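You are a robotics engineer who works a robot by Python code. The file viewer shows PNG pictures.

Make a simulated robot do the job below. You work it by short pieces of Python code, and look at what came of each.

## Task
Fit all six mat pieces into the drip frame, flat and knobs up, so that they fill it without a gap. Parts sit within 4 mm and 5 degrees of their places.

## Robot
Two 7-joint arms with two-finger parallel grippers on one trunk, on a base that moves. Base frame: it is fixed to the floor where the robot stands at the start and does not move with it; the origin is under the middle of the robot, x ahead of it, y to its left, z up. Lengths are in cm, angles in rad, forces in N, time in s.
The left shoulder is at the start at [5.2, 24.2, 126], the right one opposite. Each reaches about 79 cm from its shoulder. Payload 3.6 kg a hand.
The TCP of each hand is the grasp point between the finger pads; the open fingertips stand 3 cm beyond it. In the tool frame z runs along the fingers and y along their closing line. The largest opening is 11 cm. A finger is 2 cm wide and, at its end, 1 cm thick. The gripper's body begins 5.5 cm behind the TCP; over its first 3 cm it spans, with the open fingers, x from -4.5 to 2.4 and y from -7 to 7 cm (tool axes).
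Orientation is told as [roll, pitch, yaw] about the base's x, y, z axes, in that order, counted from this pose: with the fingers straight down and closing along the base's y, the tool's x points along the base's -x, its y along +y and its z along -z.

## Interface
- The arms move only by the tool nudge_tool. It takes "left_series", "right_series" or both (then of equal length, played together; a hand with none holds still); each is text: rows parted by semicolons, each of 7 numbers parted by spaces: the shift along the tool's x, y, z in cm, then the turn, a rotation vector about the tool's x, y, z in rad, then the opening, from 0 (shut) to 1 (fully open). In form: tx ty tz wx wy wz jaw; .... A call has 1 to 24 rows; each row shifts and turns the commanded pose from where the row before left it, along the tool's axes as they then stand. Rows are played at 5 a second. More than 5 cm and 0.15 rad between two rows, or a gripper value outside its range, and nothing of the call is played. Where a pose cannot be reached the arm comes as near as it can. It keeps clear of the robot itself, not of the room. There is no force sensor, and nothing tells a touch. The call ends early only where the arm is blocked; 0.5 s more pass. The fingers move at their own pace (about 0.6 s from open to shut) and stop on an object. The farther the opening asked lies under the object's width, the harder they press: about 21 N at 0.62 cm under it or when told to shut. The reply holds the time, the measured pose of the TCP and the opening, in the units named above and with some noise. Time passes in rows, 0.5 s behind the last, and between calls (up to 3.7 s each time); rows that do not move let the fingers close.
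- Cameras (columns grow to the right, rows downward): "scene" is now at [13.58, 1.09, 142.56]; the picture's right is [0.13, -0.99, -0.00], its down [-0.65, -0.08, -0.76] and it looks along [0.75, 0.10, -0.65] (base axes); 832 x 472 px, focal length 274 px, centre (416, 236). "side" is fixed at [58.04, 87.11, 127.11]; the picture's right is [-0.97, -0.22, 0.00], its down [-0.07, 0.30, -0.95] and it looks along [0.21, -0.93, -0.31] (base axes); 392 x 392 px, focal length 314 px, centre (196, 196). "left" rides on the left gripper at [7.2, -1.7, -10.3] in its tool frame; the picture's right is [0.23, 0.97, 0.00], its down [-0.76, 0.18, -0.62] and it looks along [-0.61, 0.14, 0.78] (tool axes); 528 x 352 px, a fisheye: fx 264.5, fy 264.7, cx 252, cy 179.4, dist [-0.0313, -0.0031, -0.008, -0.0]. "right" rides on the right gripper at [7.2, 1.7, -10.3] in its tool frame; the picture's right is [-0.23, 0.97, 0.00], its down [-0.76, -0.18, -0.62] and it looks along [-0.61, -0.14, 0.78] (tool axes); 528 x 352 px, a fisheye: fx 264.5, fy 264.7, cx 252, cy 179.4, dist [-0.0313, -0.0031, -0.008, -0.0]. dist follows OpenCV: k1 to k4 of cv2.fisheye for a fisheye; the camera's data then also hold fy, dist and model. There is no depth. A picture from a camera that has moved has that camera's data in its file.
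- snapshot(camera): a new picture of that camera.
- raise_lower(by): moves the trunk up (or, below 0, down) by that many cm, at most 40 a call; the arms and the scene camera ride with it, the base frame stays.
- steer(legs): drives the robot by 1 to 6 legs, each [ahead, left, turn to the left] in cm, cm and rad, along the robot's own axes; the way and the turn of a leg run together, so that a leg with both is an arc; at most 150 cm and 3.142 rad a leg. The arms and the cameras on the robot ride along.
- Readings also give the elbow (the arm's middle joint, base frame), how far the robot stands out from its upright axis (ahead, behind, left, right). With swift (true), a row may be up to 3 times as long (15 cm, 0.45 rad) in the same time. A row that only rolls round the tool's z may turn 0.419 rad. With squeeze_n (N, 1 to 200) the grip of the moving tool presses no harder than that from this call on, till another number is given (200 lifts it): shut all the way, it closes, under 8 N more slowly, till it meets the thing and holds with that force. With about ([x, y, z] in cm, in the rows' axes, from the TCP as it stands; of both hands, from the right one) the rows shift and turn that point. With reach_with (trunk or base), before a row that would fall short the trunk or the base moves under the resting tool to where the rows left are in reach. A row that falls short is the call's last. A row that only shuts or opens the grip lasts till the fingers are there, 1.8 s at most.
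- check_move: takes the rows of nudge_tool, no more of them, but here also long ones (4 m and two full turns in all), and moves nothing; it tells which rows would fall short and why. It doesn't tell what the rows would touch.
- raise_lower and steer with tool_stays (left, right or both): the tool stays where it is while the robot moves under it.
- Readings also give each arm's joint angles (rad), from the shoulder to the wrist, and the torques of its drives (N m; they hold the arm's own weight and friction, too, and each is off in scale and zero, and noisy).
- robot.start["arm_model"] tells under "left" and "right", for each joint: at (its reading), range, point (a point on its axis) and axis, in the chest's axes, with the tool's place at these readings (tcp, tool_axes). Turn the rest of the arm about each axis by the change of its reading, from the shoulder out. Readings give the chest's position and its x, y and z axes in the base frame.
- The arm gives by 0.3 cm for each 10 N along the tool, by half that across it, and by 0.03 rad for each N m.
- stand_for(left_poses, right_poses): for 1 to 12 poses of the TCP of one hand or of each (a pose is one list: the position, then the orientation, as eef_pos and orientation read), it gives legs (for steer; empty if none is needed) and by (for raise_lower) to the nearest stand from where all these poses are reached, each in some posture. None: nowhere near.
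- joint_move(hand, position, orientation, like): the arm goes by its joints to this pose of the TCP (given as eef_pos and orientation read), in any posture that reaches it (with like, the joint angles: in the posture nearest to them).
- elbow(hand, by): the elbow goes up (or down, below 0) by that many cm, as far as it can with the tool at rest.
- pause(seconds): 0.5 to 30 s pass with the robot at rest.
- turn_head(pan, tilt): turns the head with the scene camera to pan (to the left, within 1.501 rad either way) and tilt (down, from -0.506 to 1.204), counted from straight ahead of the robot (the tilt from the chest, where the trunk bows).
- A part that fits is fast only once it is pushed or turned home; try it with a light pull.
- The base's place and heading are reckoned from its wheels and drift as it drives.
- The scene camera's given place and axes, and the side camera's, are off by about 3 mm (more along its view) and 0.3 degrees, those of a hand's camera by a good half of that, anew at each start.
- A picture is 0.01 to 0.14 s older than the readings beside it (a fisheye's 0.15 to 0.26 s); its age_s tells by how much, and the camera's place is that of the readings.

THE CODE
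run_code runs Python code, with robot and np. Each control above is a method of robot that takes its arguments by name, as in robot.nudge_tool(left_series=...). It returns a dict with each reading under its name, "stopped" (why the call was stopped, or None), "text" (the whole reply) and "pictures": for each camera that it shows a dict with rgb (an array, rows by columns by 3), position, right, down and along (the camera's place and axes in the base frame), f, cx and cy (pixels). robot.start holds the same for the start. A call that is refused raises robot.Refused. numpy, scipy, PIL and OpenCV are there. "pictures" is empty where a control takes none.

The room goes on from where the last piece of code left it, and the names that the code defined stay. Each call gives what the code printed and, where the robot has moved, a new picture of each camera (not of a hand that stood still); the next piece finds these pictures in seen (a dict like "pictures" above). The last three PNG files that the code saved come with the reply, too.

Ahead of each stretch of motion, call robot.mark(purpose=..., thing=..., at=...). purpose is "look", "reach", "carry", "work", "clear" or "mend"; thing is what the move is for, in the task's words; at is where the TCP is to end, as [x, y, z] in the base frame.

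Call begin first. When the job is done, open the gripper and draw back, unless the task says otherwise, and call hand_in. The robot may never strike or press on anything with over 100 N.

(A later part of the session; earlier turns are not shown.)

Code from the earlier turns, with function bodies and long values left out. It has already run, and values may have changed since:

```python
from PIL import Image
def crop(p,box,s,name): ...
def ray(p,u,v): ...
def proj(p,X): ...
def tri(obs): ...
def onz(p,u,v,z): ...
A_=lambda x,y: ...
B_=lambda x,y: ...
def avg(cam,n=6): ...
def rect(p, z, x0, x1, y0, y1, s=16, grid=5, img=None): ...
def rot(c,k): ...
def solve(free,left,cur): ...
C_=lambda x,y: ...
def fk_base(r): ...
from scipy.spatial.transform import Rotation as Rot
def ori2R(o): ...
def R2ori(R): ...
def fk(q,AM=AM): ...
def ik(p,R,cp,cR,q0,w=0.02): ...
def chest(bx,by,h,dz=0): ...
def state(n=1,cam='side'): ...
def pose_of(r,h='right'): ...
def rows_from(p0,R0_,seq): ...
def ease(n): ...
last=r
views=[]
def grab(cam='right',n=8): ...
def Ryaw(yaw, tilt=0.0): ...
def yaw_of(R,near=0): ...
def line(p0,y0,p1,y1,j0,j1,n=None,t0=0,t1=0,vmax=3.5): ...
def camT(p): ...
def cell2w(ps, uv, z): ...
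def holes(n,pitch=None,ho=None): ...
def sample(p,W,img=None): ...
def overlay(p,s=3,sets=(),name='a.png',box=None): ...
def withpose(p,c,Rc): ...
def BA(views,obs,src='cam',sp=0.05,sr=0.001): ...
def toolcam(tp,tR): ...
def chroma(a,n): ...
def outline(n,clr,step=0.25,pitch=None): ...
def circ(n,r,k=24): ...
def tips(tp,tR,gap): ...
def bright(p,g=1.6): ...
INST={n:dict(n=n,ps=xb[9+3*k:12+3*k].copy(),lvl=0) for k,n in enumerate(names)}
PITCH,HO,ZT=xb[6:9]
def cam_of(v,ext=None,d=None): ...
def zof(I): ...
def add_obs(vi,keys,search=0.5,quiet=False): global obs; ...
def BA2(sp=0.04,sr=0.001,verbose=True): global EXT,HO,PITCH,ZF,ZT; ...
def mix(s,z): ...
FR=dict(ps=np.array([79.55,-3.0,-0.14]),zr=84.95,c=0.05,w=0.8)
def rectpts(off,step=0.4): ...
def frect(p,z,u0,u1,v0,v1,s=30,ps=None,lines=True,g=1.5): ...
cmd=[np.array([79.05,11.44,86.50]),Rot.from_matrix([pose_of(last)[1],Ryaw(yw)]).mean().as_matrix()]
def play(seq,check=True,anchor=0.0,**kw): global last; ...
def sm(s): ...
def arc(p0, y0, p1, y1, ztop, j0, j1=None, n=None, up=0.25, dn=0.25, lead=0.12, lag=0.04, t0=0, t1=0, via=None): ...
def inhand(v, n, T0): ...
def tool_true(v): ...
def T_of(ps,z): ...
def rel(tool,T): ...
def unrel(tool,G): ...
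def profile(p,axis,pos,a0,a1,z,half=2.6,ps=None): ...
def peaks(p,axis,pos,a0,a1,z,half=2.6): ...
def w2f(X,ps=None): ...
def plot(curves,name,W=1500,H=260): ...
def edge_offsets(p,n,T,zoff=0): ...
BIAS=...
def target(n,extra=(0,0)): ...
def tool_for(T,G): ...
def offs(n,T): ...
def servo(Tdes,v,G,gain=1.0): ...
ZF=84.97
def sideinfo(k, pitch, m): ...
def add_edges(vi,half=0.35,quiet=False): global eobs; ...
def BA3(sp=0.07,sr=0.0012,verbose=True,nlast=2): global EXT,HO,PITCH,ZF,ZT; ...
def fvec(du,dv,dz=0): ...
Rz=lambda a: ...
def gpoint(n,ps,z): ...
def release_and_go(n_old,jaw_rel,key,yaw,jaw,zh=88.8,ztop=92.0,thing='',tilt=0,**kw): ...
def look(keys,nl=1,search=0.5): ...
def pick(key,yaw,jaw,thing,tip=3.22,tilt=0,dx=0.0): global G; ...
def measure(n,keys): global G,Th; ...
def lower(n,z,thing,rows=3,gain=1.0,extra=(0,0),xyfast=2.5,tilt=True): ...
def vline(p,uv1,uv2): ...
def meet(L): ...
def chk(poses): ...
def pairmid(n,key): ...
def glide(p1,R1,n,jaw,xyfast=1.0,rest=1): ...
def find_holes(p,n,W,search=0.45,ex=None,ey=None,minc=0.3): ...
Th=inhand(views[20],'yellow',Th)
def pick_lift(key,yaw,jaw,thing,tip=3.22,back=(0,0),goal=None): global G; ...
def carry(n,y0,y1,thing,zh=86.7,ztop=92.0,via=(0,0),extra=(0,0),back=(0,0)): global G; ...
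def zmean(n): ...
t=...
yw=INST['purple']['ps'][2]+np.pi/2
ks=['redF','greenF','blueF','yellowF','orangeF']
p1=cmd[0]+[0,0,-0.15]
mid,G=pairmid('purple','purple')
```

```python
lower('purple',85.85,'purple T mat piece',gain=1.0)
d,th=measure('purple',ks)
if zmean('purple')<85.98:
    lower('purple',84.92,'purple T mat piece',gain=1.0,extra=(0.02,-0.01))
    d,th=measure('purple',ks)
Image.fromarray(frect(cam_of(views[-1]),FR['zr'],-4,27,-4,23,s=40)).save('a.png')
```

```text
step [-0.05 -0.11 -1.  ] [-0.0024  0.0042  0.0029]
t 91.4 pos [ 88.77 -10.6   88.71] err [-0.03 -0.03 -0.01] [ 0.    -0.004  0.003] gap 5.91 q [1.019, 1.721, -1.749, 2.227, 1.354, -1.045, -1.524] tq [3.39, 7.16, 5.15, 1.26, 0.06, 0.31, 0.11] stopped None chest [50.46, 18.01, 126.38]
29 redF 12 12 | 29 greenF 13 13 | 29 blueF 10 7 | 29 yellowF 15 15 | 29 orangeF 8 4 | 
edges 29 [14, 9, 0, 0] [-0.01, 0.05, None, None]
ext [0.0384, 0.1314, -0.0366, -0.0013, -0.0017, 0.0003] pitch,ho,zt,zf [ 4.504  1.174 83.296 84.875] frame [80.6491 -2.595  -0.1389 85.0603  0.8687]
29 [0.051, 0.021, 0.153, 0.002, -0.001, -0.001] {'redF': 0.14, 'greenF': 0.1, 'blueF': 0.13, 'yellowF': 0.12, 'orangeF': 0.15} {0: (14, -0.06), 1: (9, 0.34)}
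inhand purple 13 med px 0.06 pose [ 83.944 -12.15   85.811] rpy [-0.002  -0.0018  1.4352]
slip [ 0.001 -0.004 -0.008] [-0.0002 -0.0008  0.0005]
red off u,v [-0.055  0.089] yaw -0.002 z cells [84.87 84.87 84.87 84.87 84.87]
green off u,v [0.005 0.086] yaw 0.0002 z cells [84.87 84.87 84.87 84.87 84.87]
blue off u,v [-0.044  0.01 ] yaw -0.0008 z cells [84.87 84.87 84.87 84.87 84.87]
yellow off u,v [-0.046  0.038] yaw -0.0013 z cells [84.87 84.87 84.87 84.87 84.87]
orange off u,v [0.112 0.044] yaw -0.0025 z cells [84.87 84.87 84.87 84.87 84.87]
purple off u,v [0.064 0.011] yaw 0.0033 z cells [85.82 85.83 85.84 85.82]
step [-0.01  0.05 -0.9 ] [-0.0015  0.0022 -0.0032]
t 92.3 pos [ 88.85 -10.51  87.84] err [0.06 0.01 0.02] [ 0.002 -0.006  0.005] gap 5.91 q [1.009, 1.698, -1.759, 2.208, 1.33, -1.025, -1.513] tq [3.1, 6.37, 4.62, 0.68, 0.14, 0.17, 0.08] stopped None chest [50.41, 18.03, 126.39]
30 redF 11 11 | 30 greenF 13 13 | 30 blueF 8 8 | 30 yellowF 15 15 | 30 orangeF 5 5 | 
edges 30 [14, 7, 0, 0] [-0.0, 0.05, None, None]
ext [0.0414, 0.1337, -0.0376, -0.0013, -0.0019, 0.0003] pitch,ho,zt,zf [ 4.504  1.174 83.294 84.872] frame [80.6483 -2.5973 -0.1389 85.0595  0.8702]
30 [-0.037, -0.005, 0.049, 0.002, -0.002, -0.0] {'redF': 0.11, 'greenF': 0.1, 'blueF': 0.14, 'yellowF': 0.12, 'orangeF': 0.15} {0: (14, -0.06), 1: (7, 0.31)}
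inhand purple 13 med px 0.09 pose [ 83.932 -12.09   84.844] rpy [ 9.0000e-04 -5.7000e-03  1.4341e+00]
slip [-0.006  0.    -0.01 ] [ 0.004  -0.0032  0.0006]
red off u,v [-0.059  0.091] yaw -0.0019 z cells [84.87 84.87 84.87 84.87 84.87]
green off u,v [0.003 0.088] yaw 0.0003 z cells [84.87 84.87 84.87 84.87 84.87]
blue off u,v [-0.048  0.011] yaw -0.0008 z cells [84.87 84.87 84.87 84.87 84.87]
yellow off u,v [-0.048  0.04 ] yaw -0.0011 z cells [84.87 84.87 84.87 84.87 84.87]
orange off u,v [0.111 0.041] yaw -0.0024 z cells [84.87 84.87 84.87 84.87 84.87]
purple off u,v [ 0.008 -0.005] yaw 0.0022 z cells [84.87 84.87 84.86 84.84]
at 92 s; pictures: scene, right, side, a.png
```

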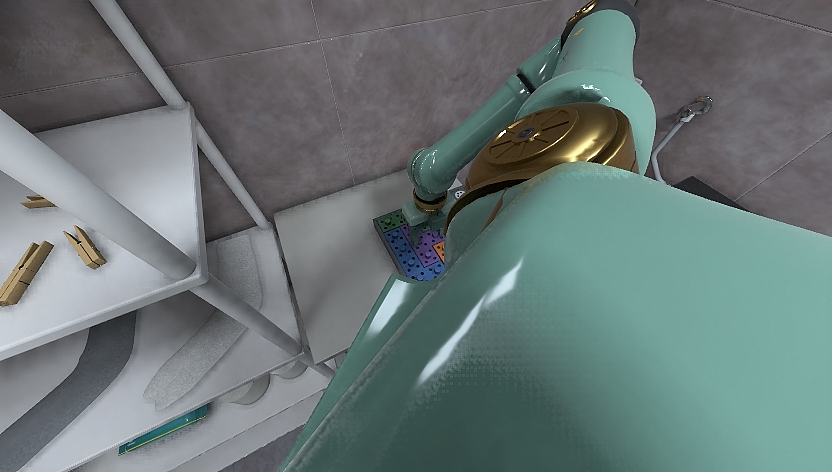

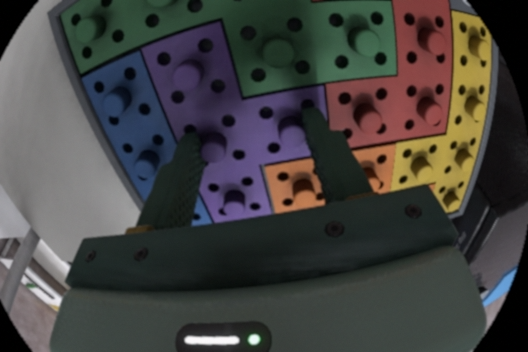

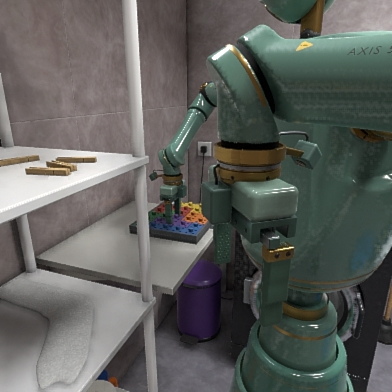

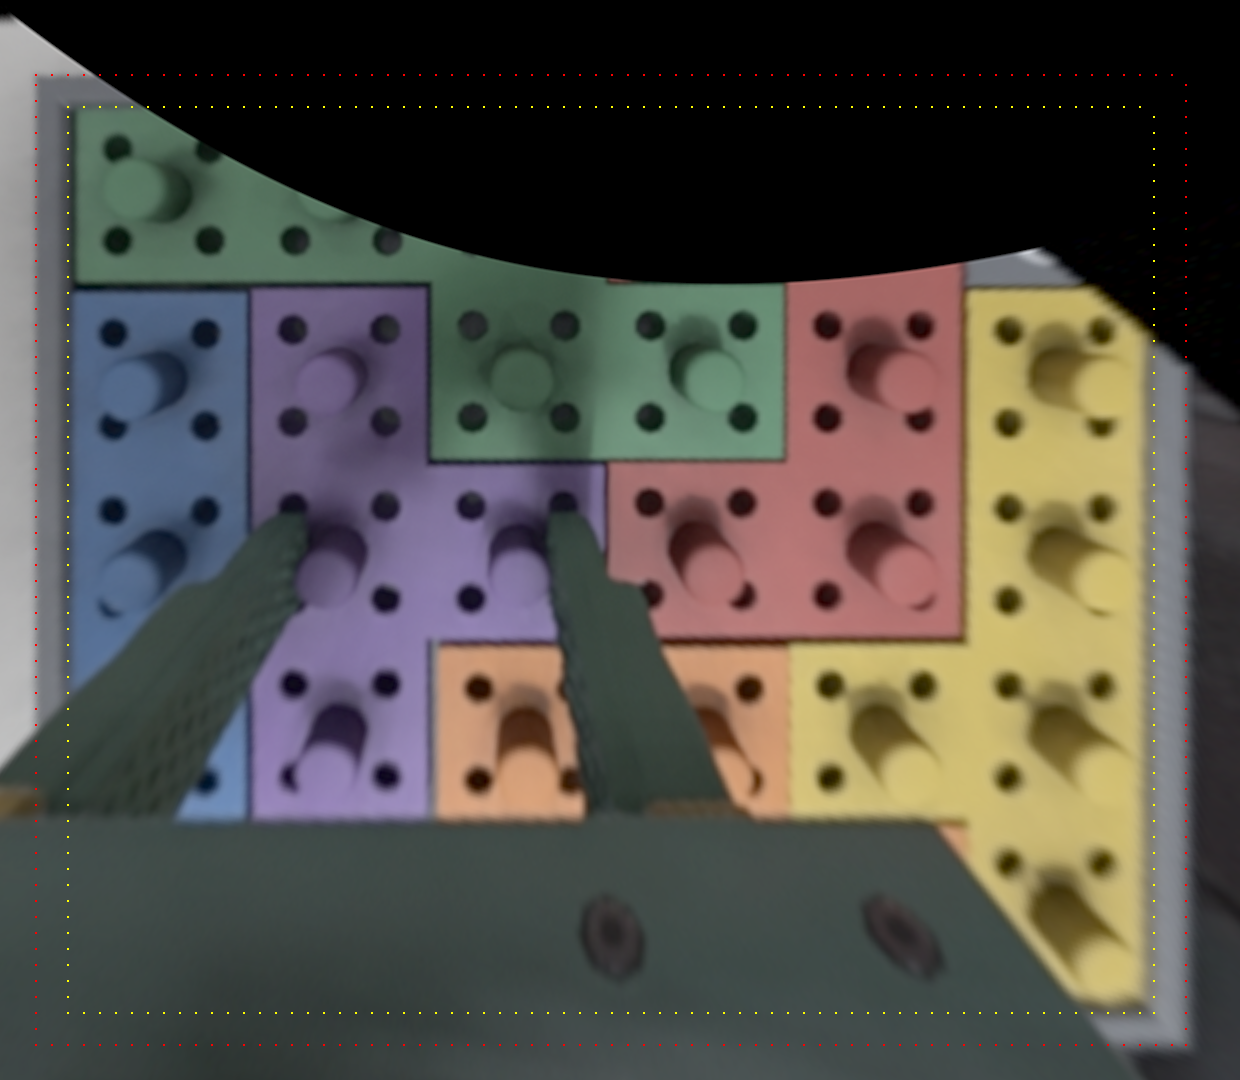

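```python
INST['purpleF']=dict(n='purple',ps=np.r_[Th[1][:2],Rot.from_matrix(Th[0]).as_euler('xyz')[2]],lvl=1)
p0,Rr=cmd[0].copy(),cmd[1]; pe=cell2w(FR['ps'],[9.5,15.0],104.0)
robot.mark(purpose='clear',thing='purple T mat piece',at=list(np.round(pe,2)))
seq=[(p0,Rr,0.61),(p0+[0,0,1.2],Rr,0.61),(p0+[0,0,3.2],Rr,0.61)]
pb=p0+[0,0,3.2]
for s in np.arange(1,8)/7:
    seq.append((np.r_[pb[:2]+(pe[:2]-pb[:2])*sm(s),pb[2]+(pe[2]-pb[2])*np.sin(s*np.pi/2)],Rr,min(1.0,0.61+0.13*s*7)))
play(seq+[seq[-1]])
ks=ks+['purpleF']; h=look(ks)
BIAS={n:(0,0) for n in BIAS}
for k in ks:
    n=INST[k]['n']; offs(n,inhand(h,n,T_of(INST[k]['ps'],ZF)))
Image.fromarray(frect(cam_of(h),FR['zr'],-5,28,-5,24,s=36,lines=False,g=1.2)).save('a.png')
```

```text
t 95.2 pos [ 94.23 -14.02 104.03] err [0.04 0.06 0.03] [ 0.002 -0.006  0.   ] gap 10.99 q [1.206, 1.948, -1.382, 2.199, 2.016, -1.538, -1.756] tq [2.21, 4.9, 7.06, -1.08, 0.16, 0.17, 0.1] stopped None chest [50.3, 18.02, 126.87]
31 redF 20 20 | 31 greenF 20 20 | 31 blueF 20 20 | 31 yellowF 14 12 | 31 orangeF 20 20 | 31 purpleF 16 16 | 
edges 31 [22, 5, 3, 8] [-0.01, 0.14, -0.03, 0.0]
ext [0.0453, 0.1294, -0.0382, -0.0015, -0.0016, 0.0001] pitch,ho,zt,zf [ 4.505  1.174 83.294 84.87 ] frame [80.6462 -2.6014 -0.1385 85.0564  0.8736]
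31 [-0.049, -0.107, -0.05, -0.001, 0.001, -0.0] {'redF': 0.09, 'greenF': 0.09, 'blueF': 0.13, 'yellowF': 0.1, 'orangeF': 0.1, 'purpleF': 0.11} {0: (22, -0.05), 1: (5, 1.0), 2: (3, -0.13), 3: (8, -0.01)}
inhand red 20 med px 0.03 pose [ 96.777 -18.457  84.866] rpy [ 0.0039 -0.0048 -1.7095]
red off u,v [-0.037  0.147] yaw -0.0002 z cells [84.87 84.89 84.87 84.85 84.83]
inhand green 20 med px 0.03 pose [ 96.782 -18.471  84.923] rpy [2.2000e-03 9.9000e-03 3.0039e+00]
green off u,v [-0.022  0.149] yaw 0.0008 z cells [84.88 84.87 84.91 84.9  84.89]
inhand blue 20 med px 0.1 pose [93.999 -4.333 84.876] rpy [ 3.0000e-04  9.2000e-03 -1.7128e+00]
blue off u,v [-0.157 -0.053] yaw -0.0035 z cells [84.88 84.87 84.87 84.87 84.83]
inhand yellow 12 med px 0.05 pose [ 91.565 -22.344  84.882] rpy [ 0.0028 -0.0103 -1.7069]
yellow off u,v [0.045 0.034] yaw 0.0024 z cells [84.93 84.92 84.9  84.89 84.86]
inhand orange 20 med px 0.06 pose [ 82.565 -21.196  84.911] rpy [1.4000e-03 2.0000e-03 3.0016e+00]
orange off u,v [ 0.129 -0.029] yaw -0.0015 z cells [84.9  84.9  84.89 84.9  84.9 ]
inhand purple 16 med px 0.05 pose [ 83.88  -12.125  84.813] rpy [-0.0024 -0.0081  1.4253]
purple off u,v [0.009 0.036] yaw -0.007 z cells [84.85 84.86 84.87 84.82]
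at 95 s; pictures: scene, right, side, a.png
```

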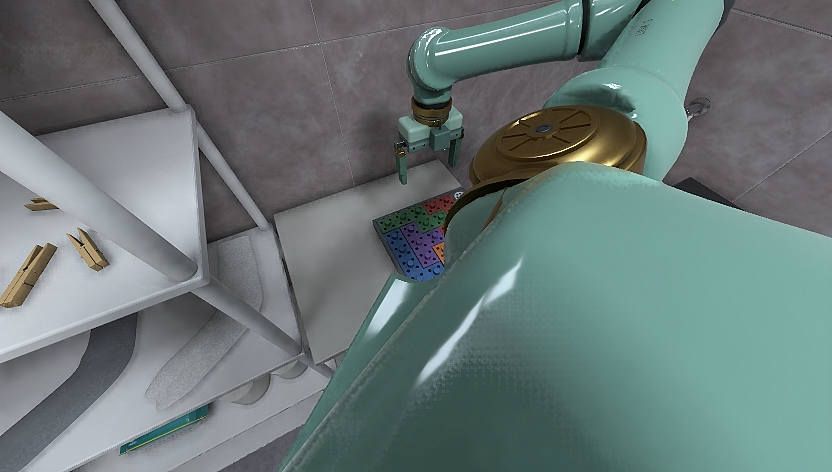

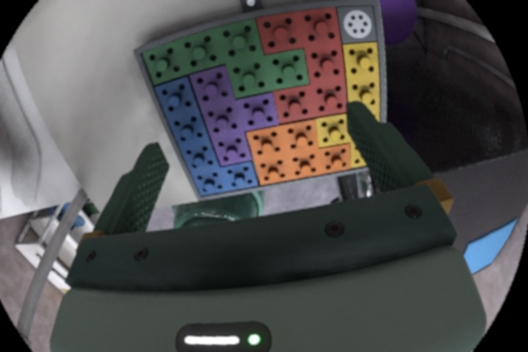

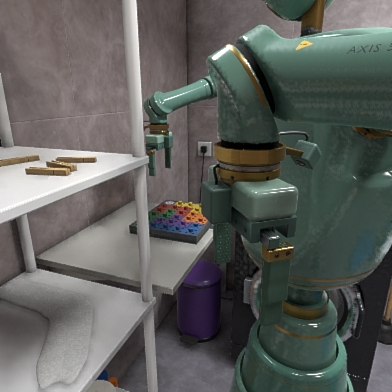

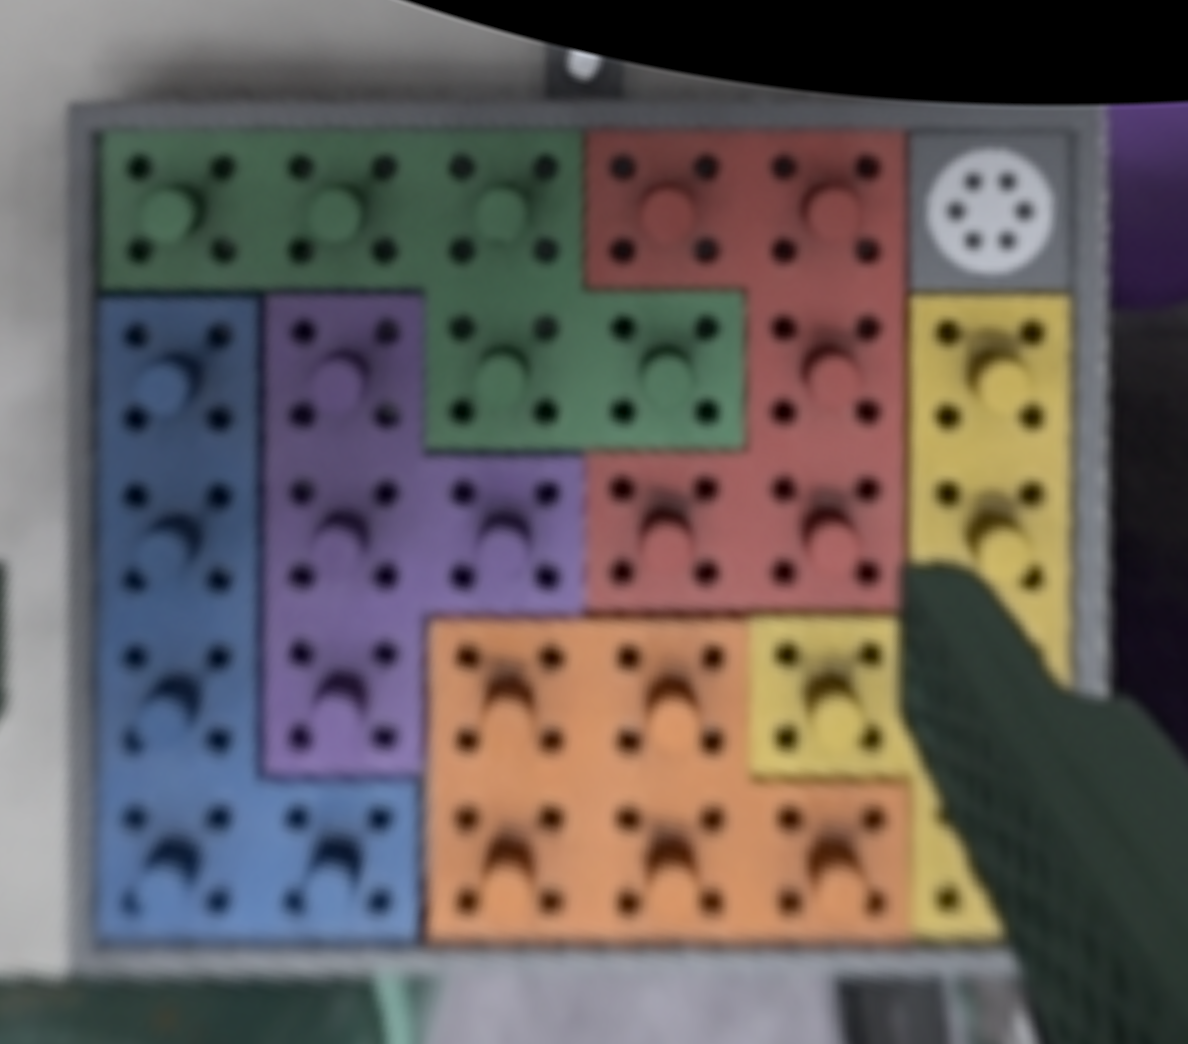

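Request:
hand_in()

```text
Handed in.
```

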